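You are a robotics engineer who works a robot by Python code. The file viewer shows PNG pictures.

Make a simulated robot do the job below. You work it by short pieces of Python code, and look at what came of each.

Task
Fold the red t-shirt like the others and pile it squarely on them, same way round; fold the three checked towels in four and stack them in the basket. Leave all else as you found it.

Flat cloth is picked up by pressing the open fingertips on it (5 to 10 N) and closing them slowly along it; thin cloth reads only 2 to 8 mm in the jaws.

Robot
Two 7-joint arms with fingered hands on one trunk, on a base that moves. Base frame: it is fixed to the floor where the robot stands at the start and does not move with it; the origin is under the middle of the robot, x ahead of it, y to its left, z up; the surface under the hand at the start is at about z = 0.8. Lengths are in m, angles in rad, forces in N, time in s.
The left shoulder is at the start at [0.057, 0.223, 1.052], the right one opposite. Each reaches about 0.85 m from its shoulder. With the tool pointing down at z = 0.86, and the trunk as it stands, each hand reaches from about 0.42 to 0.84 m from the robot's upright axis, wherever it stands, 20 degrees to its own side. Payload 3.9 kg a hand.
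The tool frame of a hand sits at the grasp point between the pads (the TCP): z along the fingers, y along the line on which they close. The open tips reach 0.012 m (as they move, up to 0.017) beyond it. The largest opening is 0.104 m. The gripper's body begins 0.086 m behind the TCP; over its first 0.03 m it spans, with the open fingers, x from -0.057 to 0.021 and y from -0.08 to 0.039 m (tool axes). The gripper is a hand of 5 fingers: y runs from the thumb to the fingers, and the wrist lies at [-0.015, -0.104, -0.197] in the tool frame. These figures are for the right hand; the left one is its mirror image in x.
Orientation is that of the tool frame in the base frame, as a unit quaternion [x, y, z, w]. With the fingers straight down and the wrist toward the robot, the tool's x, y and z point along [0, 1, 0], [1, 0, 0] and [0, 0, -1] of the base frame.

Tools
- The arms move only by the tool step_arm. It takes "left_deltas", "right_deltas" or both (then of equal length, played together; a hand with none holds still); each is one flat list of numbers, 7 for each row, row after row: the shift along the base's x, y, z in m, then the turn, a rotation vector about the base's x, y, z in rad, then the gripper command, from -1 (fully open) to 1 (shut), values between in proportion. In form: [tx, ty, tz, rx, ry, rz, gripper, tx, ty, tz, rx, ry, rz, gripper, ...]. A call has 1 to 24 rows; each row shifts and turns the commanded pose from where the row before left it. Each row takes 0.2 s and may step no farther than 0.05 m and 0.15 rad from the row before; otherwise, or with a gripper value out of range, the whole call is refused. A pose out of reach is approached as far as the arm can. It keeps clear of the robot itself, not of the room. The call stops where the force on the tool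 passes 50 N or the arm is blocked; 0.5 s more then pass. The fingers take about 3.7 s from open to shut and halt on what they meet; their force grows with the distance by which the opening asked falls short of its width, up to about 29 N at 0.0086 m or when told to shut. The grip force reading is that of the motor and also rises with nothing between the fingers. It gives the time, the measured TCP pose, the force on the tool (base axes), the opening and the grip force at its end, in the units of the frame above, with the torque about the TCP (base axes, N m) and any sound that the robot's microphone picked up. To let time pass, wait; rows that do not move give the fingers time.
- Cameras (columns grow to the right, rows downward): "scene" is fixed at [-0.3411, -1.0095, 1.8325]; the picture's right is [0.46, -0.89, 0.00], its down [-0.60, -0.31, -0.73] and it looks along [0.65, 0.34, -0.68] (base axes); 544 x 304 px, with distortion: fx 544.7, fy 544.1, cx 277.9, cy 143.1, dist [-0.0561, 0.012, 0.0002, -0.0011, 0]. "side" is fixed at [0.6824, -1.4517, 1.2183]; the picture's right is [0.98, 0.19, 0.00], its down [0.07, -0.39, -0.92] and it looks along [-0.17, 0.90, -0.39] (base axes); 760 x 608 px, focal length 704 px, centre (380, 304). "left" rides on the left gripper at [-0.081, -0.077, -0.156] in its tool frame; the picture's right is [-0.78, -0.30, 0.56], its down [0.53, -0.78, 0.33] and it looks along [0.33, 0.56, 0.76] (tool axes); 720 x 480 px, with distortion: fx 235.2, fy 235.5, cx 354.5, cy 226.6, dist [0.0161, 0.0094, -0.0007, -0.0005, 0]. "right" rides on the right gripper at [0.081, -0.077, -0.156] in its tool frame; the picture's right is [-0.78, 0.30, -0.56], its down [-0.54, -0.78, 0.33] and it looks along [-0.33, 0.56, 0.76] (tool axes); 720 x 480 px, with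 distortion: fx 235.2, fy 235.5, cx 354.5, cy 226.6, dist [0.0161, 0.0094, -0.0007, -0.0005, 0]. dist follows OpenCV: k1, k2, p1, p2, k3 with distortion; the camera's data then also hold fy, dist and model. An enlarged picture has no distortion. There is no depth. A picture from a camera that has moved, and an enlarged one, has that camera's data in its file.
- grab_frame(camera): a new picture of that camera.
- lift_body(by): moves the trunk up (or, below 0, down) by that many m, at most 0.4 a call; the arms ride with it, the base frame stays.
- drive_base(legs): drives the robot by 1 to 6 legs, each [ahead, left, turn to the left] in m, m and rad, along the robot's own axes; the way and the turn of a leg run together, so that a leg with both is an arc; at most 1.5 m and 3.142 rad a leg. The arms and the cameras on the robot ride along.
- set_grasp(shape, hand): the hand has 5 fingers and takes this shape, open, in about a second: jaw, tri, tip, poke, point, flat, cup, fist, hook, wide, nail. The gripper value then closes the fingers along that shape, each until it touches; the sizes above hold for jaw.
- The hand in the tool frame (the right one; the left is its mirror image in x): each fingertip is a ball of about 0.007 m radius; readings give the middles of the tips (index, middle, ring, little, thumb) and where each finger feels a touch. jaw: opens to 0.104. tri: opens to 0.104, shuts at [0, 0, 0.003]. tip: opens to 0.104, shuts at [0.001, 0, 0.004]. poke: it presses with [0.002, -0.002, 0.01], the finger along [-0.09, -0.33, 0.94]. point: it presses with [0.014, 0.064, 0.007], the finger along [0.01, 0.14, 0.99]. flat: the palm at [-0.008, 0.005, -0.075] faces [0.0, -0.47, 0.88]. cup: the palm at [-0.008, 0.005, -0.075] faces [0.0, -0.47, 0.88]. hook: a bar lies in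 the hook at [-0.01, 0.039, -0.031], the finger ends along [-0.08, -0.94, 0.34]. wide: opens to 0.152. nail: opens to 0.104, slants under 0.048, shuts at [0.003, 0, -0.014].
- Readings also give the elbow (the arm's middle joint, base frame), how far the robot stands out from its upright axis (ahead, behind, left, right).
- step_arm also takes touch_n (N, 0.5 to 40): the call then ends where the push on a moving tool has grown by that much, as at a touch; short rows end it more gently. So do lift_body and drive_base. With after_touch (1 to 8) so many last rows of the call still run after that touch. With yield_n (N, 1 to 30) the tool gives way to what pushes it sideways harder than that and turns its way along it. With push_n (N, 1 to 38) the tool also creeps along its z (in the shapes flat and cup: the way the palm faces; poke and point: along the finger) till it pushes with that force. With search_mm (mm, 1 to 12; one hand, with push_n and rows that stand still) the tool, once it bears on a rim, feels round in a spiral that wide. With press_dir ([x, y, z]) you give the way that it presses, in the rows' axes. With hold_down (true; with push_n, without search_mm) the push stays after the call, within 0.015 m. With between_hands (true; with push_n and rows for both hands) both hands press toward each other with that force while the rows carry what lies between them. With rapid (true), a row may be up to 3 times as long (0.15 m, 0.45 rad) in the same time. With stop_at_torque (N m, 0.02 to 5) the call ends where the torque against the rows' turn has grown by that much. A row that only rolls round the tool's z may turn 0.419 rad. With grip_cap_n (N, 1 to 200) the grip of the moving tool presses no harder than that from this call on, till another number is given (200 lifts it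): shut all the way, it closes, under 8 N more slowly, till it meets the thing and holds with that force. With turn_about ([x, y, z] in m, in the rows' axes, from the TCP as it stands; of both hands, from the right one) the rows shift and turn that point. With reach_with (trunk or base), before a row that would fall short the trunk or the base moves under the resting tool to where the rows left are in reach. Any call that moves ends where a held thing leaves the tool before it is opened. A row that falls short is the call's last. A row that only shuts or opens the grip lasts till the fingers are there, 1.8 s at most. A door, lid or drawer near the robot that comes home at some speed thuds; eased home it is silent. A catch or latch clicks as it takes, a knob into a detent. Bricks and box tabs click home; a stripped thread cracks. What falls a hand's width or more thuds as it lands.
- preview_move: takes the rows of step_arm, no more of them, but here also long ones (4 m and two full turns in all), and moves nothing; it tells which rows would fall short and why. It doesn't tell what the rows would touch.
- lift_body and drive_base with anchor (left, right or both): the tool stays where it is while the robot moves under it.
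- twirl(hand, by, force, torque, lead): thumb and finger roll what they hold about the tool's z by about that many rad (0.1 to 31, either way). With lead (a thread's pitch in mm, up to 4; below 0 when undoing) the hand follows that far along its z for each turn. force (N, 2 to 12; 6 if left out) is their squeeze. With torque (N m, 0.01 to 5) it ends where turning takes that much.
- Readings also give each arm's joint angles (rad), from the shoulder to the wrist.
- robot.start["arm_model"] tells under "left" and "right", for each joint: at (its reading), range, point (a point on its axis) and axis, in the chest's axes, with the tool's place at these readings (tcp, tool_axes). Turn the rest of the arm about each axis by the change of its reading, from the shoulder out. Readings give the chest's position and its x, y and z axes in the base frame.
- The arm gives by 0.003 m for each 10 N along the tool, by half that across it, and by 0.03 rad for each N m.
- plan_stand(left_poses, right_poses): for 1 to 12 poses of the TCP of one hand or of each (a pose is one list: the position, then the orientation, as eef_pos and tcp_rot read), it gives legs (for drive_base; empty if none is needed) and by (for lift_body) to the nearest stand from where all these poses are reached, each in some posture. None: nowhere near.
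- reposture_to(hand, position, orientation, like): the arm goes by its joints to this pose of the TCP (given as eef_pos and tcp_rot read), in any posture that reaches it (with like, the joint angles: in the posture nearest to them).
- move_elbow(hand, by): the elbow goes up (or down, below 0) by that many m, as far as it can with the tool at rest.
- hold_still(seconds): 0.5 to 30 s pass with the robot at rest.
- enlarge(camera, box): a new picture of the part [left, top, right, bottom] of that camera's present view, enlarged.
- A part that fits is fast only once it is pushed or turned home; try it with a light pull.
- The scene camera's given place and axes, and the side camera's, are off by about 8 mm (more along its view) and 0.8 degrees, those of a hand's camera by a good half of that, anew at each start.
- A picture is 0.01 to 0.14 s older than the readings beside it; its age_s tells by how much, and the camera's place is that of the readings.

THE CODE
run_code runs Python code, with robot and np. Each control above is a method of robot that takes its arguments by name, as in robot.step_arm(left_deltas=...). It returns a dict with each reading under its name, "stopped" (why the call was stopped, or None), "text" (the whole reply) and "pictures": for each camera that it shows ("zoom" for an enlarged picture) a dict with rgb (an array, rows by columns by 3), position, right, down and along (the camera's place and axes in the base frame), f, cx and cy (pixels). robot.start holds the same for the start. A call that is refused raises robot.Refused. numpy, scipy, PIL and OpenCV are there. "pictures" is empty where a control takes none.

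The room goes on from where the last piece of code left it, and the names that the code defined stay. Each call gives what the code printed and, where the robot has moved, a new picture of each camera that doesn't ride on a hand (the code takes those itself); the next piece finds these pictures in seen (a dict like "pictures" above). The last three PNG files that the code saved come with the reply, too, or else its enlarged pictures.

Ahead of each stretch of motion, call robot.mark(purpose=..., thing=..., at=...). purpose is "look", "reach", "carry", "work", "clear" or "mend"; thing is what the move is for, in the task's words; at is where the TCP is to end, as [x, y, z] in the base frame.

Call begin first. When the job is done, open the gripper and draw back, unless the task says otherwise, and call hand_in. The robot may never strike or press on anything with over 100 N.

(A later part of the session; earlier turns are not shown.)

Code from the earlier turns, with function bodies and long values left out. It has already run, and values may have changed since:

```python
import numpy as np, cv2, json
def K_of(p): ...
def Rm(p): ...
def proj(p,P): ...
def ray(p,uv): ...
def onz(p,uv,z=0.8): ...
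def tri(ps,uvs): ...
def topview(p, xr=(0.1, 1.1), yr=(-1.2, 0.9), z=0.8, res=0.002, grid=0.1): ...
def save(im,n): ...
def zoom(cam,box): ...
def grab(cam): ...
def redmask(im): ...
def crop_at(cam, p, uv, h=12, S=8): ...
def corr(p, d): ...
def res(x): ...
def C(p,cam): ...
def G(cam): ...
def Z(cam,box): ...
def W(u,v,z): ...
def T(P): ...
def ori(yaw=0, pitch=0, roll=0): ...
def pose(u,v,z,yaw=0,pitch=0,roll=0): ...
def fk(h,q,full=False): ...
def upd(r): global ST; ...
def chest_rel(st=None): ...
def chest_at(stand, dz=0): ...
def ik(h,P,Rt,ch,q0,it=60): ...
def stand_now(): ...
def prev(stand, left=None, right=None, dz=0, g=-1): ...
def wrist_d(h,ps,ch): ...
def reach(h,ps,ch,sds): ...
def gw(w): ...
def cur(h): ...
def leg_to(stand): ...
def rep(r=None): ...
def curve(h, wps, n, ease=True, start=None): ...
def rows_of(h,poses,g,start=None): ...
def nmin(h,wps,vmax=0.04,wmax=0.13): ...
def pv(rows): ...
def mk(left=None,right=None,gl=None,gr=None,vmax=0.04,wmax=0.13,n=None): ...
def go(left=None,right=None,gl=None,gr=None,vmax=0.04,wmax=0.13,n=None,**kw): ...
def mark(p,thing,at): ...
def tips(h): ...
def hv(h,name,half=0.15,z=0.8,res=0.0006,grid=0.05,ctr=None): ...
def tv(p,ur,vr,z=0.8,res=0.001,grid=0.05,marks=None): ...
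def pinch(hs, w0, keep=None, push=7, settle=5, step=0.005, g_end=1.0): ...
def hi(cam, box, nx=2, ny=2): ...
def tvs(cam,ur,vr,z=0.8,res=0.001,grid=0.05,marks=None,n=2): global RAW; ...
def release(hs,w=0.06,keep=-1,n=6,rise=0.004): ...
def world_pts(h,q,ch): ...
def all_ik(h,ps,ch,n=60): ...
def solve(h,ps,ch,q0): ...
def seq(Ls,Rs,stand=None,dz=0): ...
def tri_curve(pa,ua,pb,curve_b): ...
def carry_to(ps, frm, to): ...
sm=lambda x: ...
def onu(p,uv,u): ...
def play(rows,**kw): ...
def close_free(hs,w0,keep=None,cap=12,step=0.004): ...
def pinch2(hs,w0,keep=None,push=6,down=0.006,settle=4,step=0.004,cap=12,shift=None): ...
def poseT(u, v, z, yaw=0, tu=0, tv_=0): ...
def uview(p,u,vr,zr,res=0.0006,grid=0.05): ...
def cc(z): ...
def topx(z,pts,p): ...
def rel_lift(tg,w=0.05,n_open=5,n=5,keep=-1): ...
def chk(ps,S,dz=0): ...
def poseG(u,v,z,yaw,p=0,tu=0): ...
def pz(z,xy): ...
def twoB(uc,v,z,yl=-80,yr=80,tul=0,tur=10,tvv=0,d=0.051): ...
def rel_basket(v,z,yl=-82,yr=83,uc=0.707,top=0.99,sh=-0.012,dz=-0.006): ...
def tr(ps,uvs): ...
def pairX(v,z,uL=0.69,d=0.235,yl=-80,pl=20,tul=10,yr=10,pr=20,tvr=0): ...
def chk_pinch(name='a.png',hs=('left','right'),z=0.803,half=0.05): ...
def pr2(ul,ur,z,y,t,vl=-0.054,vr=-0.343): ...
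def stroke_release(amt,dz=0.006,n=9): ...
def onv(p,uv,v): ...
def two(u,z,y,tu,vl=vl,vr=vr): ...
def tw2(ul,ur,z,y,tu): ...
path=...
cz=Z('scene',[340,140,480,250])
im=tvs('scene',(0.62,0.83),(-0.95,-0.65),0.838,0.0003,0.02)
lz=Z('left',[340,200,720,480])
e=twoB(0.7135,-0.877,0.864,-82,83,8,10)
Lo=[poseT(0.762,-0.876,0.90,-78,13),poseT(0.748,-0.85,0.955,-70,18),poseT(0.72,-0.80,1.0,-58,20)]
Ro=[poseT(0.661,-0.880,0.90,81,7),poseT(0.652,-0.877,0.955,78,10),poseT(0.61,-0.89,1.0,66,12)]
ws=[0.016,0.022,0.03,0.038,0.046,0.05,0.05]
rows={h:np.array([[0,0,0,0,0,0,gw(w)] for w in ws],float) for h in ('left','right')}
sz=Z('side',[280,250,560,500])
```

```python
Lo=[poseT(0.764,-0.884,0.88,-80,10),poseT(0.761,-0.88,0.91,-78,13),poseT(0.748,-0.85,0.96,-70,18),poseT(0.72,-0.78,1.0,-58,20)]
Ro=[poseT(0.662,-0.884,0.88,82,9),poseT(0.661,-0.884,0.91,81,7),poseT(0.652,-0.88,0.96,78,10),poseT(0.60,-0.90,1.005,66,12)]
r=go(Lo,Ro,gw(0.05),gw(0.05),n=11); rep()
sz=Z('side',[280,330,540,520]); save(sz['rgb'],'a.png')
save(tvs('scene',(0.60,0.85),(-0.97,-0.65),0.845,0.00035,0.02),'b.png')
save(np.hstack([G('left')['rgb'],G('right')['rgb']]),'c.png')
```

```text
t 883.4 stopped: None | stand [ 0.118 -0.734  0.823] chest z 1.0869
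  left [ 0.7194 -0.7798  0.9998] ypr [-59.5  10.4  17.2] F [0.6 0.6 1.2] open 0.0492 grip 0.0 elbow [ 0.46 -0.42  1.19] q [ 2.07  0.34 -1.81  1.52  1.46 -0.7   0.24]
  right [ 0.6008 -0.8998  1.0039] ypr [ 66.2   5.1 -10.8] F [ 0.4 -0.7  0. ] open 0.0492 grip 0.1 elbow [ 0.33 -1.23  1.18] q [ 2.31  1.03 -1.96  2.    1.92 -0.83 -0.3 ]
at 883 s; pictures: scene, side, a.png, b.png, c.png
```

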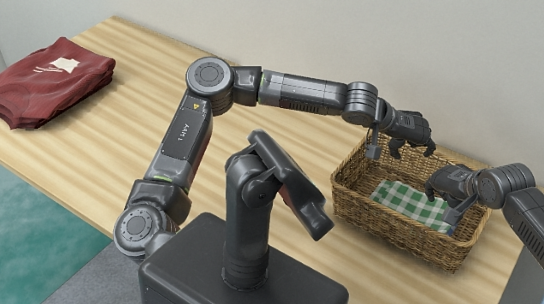

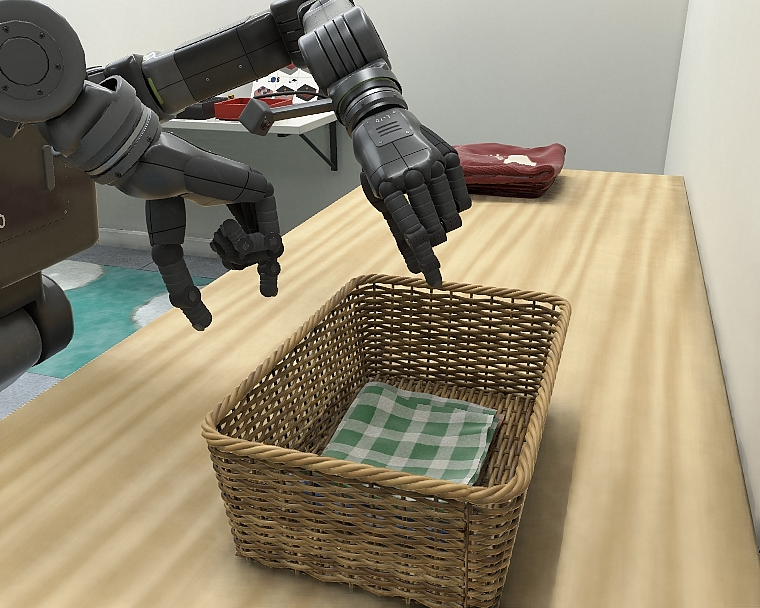

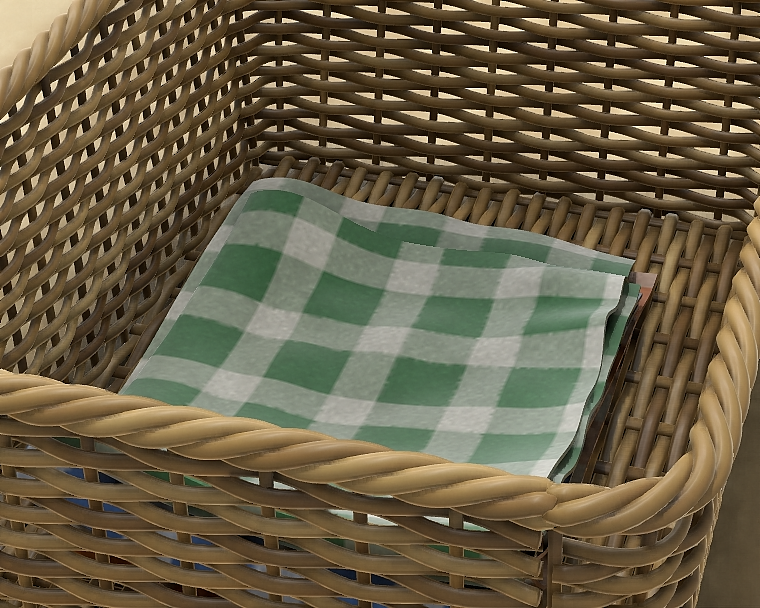

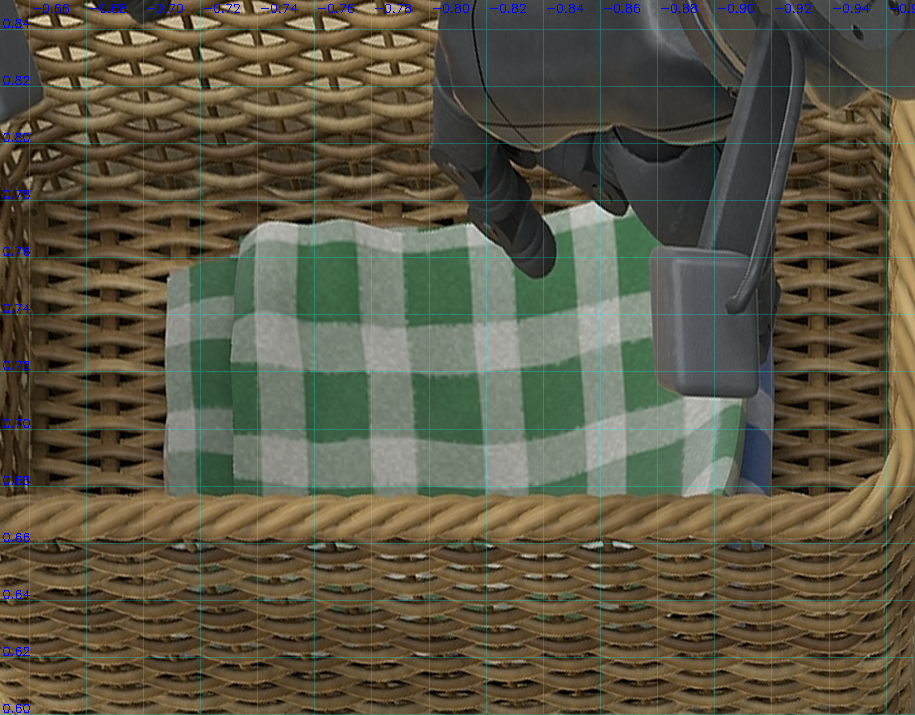

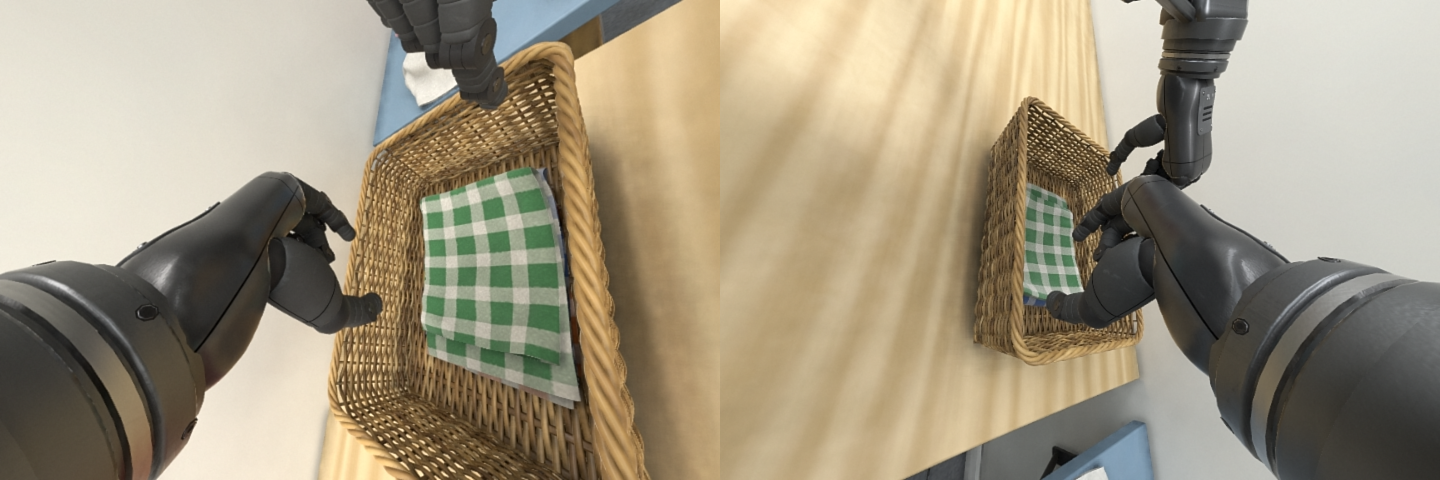

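```python
lz=Z('left',[380,140,620,430]); save(lz['rgb'],'a.png')
save(tv(lz,(0.6,0.83),(-0.96,-0.66),0.845,0.00035,0.02),'b.png')
a=Z('scene',[0,25,140,140])['rgb']; b=Z('side',[395,130,585,210])['rgb']
a=cv2.resize(a,(760,int(a.shape[0]*760/a.shape[1]))); save(np.vstack([a,b[150:460]]),'c.png')
```

```text
at 883 s; pictures: a.png, b.png, c.png
```

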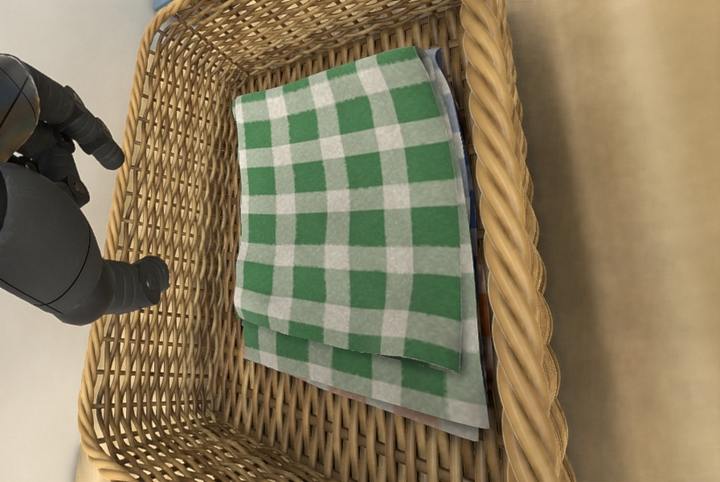

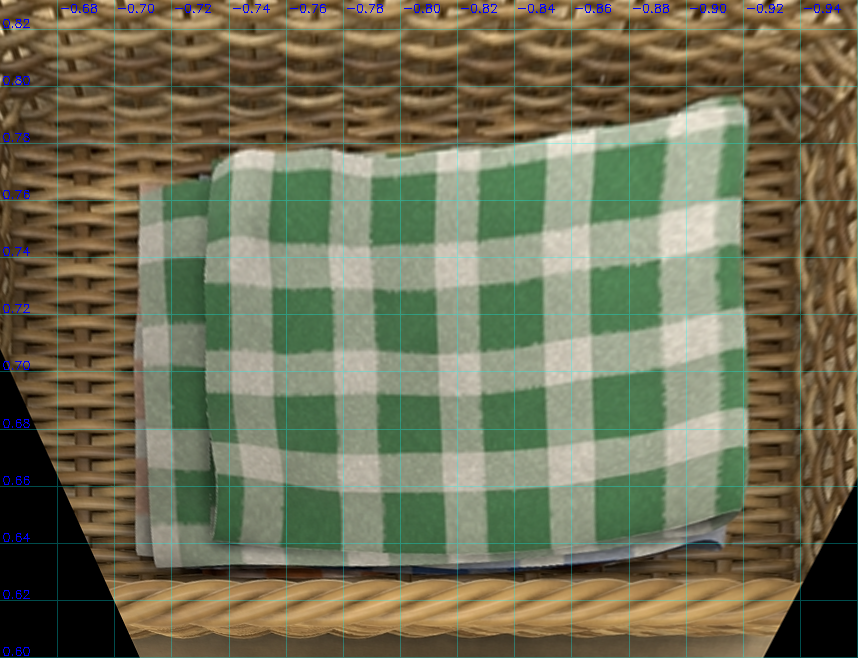

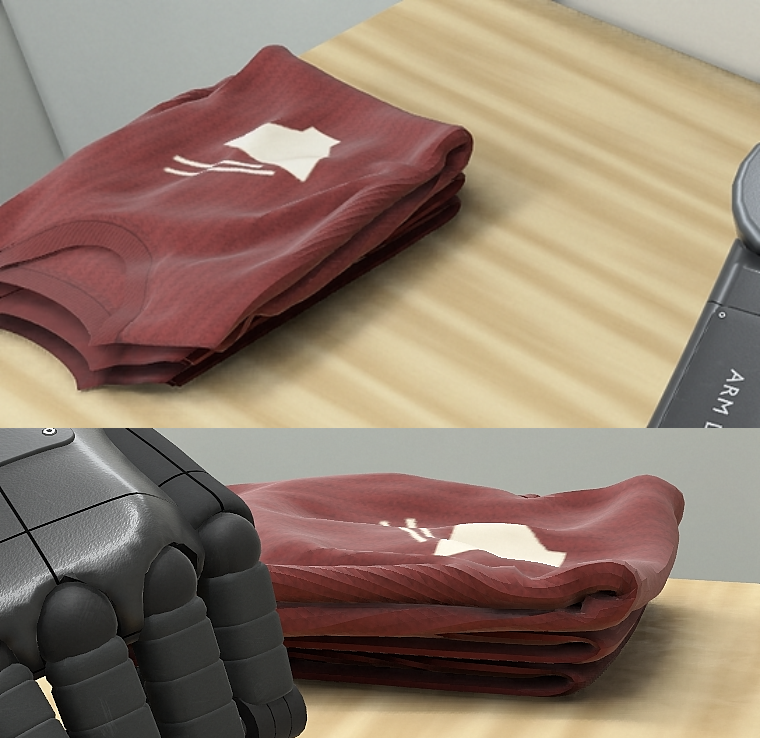

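```python
Lo=[poseT(0.63,-0.66,1.02,-42,22),poseT(0.53,-0.55,1.02,-25,25)]
Ro=[poseT(0.56,-0.905,1.015,50,18),poseT(0.52,-0.91,1.02,28,25)]
mark('clear','towels',Lo[-1])
r=go(Lo,Ro,-1,-1,n=11); rep()
save(Z('scene',[320,115,520,285])['rgb'],'a.png'); save(Z('side',[180,130,620,608])['rgb'],'b.png')
```

```text
PREVIEW [('left hand would fall short', 'row 10, 11 (row 10: joint 4 at its end (1 is at the shoulder); short by 0.011 m and 0.017 rad; the last pose is in reach with the trunk moved by -0.1 m; with reach_with the robot looks for a place from which the rows are in reach)'), ('right hand would fall short', 'row 9, 10 (row 9: joint 4 at its end (1 is at the shoulder); short by 0.008 m and 0.07 rad; the last pose is in reach with the trunk moved by -0.1 m; with reach_with the robot looks for a place from which the rows are in reach)')]
t 883.4 stopped: None | stand [ 0.118 -0.734  0.823] chest z 1.0869
  left [ 0.7194 -0.7798  0.9998] ypr [-59.5  10.4  17.2] F [0.6 0.6 1.2] open 0.0492 grip 0.0 elbow [ 0.46 -0.42  1.19] q [ 2.07  0.34 -1.81  1.52  1.46 -0.7   0.24]
  right [ 0.6008 -0.8998  1.0039] ypr [ 66.2   5.1 -10.8] F [ 0.4 -0.7  0. ] open 0.0492 grip 0.1 elbow [ 0.33 -1.23  1.18] q [ 2.31  1.03 -1.96  2.    1.92 -0.83 -0.3 ]
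at 883 s; pictures: scene, side, a.png, b.png
```

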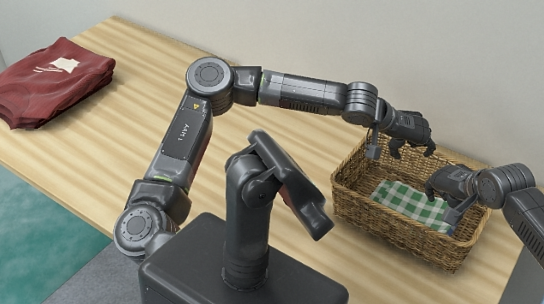

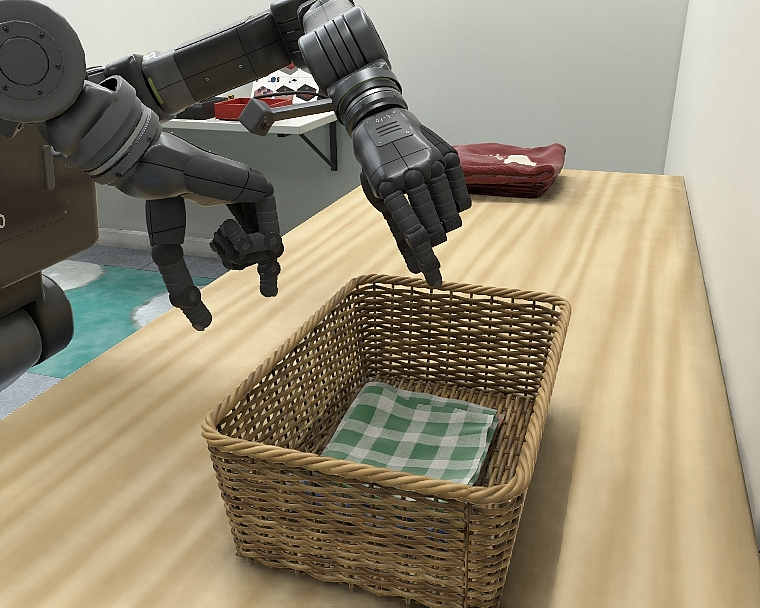

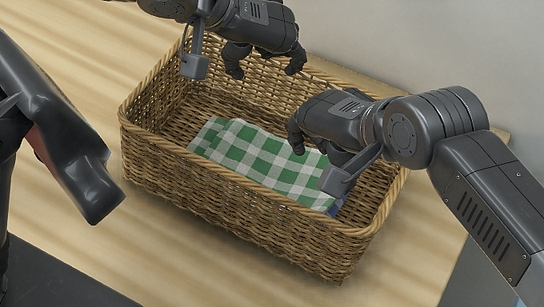

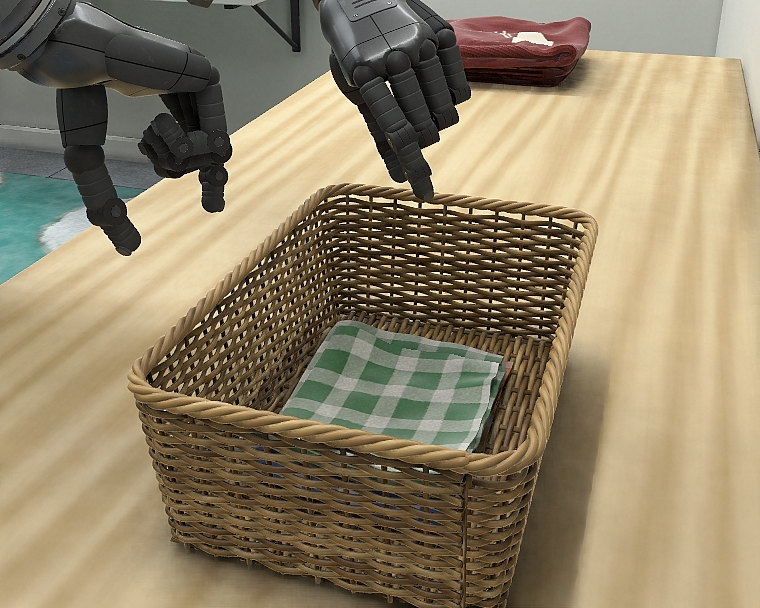

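```python
Lo=[poseT(0.64,-0.60,1.02,-38,20)]
Ro=[poseT(0.59,-0.905,1.02,48,14)]
mark('clear','towels',poseT(0.52,-0.60,1.02))
r=go(Lo,Ro,-1,-1,n=9); rep()
if r is not None:
    upd(robot.drive_base(legs=[[-0.12,0,0]])); rep()
save(Z('scene',[320,115,520,285])['rgb'],'a.png'); save(Z('side',[180,130,620,608])['rgb'],'b.png'); save(Z('scene',[0,25,140,140])['rgb'],'c.png')
```

```text
t 885.8 stopped: None | stand [ 0.118 -0.734  0.823] chest z 1.0874
  left [ 0.6388 -0.5998  1.0201] ypr [-39.6  15.7  12.7] F [1.  0.5 1.2] open 0.099 grip 0.0 elbow [ 0.35 -0.26  1.19] q [ 2.23  0.92 -1.87  2.1   1.2  -0.83  0.67]
  right [ 0.5898 -0.9038  1.0205] ypr [ 49.    9.3 -10.6] F [ 0.2 -0.5  0. ] open 0.098 grip 0.1 elbow [ 0.31 -1.24  1.19] q [ 2.44  1.08 -2.03  2.15  1.6  -0.81  0.26]
t 887.7 stopped: None | stand [ 0.002 -0.739  0.48 ] chest z 1.0874
  left [ 0.518  -0.6019  1.0198] ypr [-39.7  15.6  12.8] F [0.7 0.4 1. ] open 0.099 grip 0.0 elbow [ 0.23 -0.26  1.19] q [ 2.23  0.92 -1.87  2.09  1.2  -0.83  0.66]
  right [ 0.4679 -0.9065  1.0205] ypr [ 48.9   9.3 -10.7] F [ 0.6 -0.6 -0.1] open 0.0983 grip 0.1 elbow [ 0.18 -1.24  1.19] q [ 2.44  1.08 -2.03  2.15  1.6  -0.81  0.26]
at 888 s; pictures: scene, side, a.png, b.png, c.png
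```

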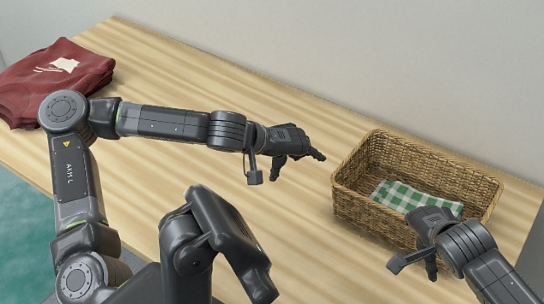

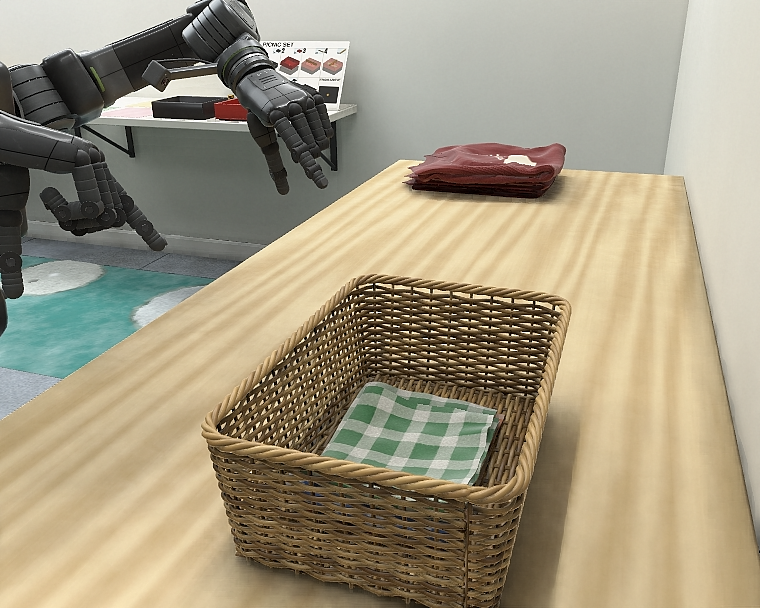

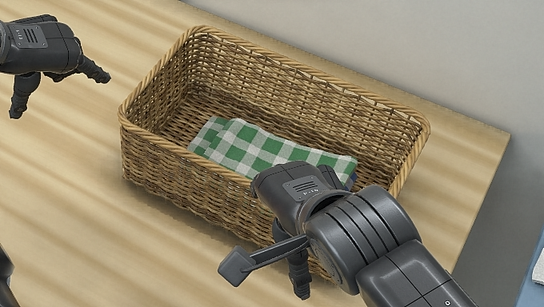

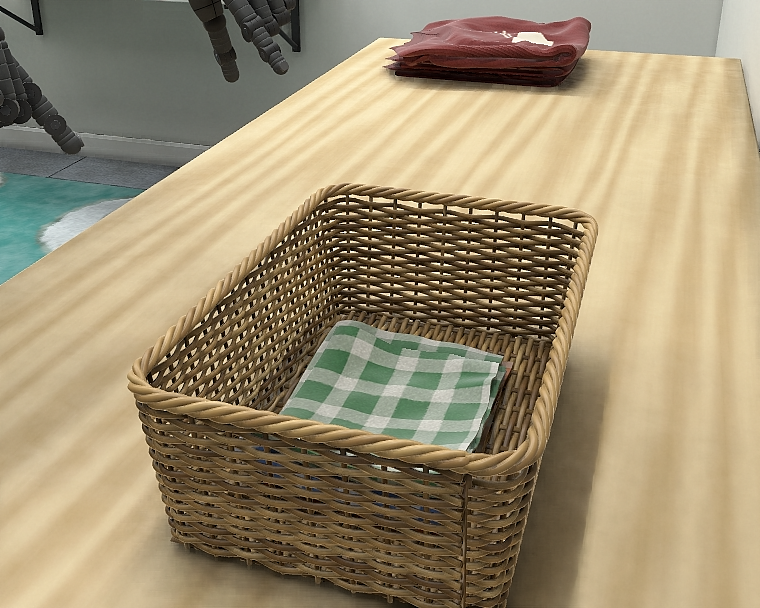

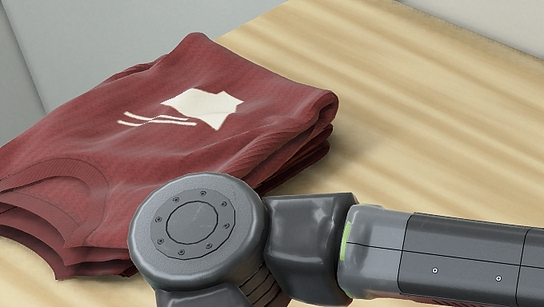

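```python
p0=robot.start['pictures']
save(np.hstack([p0['side']['rgb'],G('side')['rgb']]),'a.png')
save(np.hstack([p0['scene']['rgb'],G('scene')['rgb']]),'b.png')
```

```text
at 888 s; pictures: a.png, b.png
```

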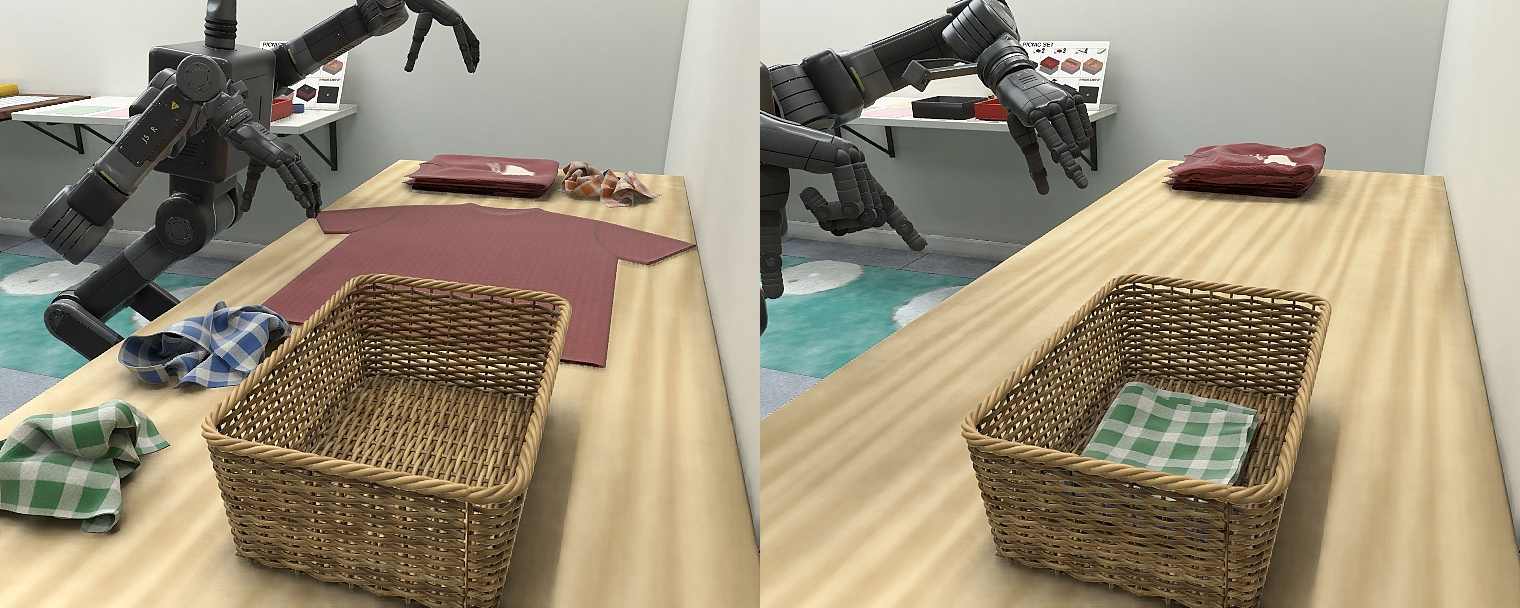

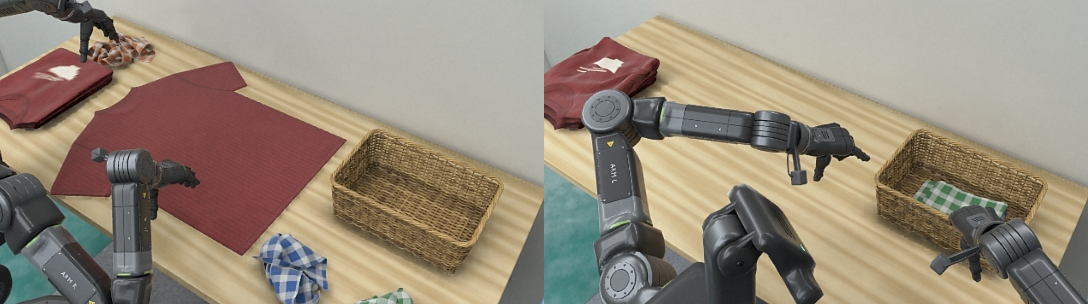

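Request:
hand_in()

```text
Handed in.
```

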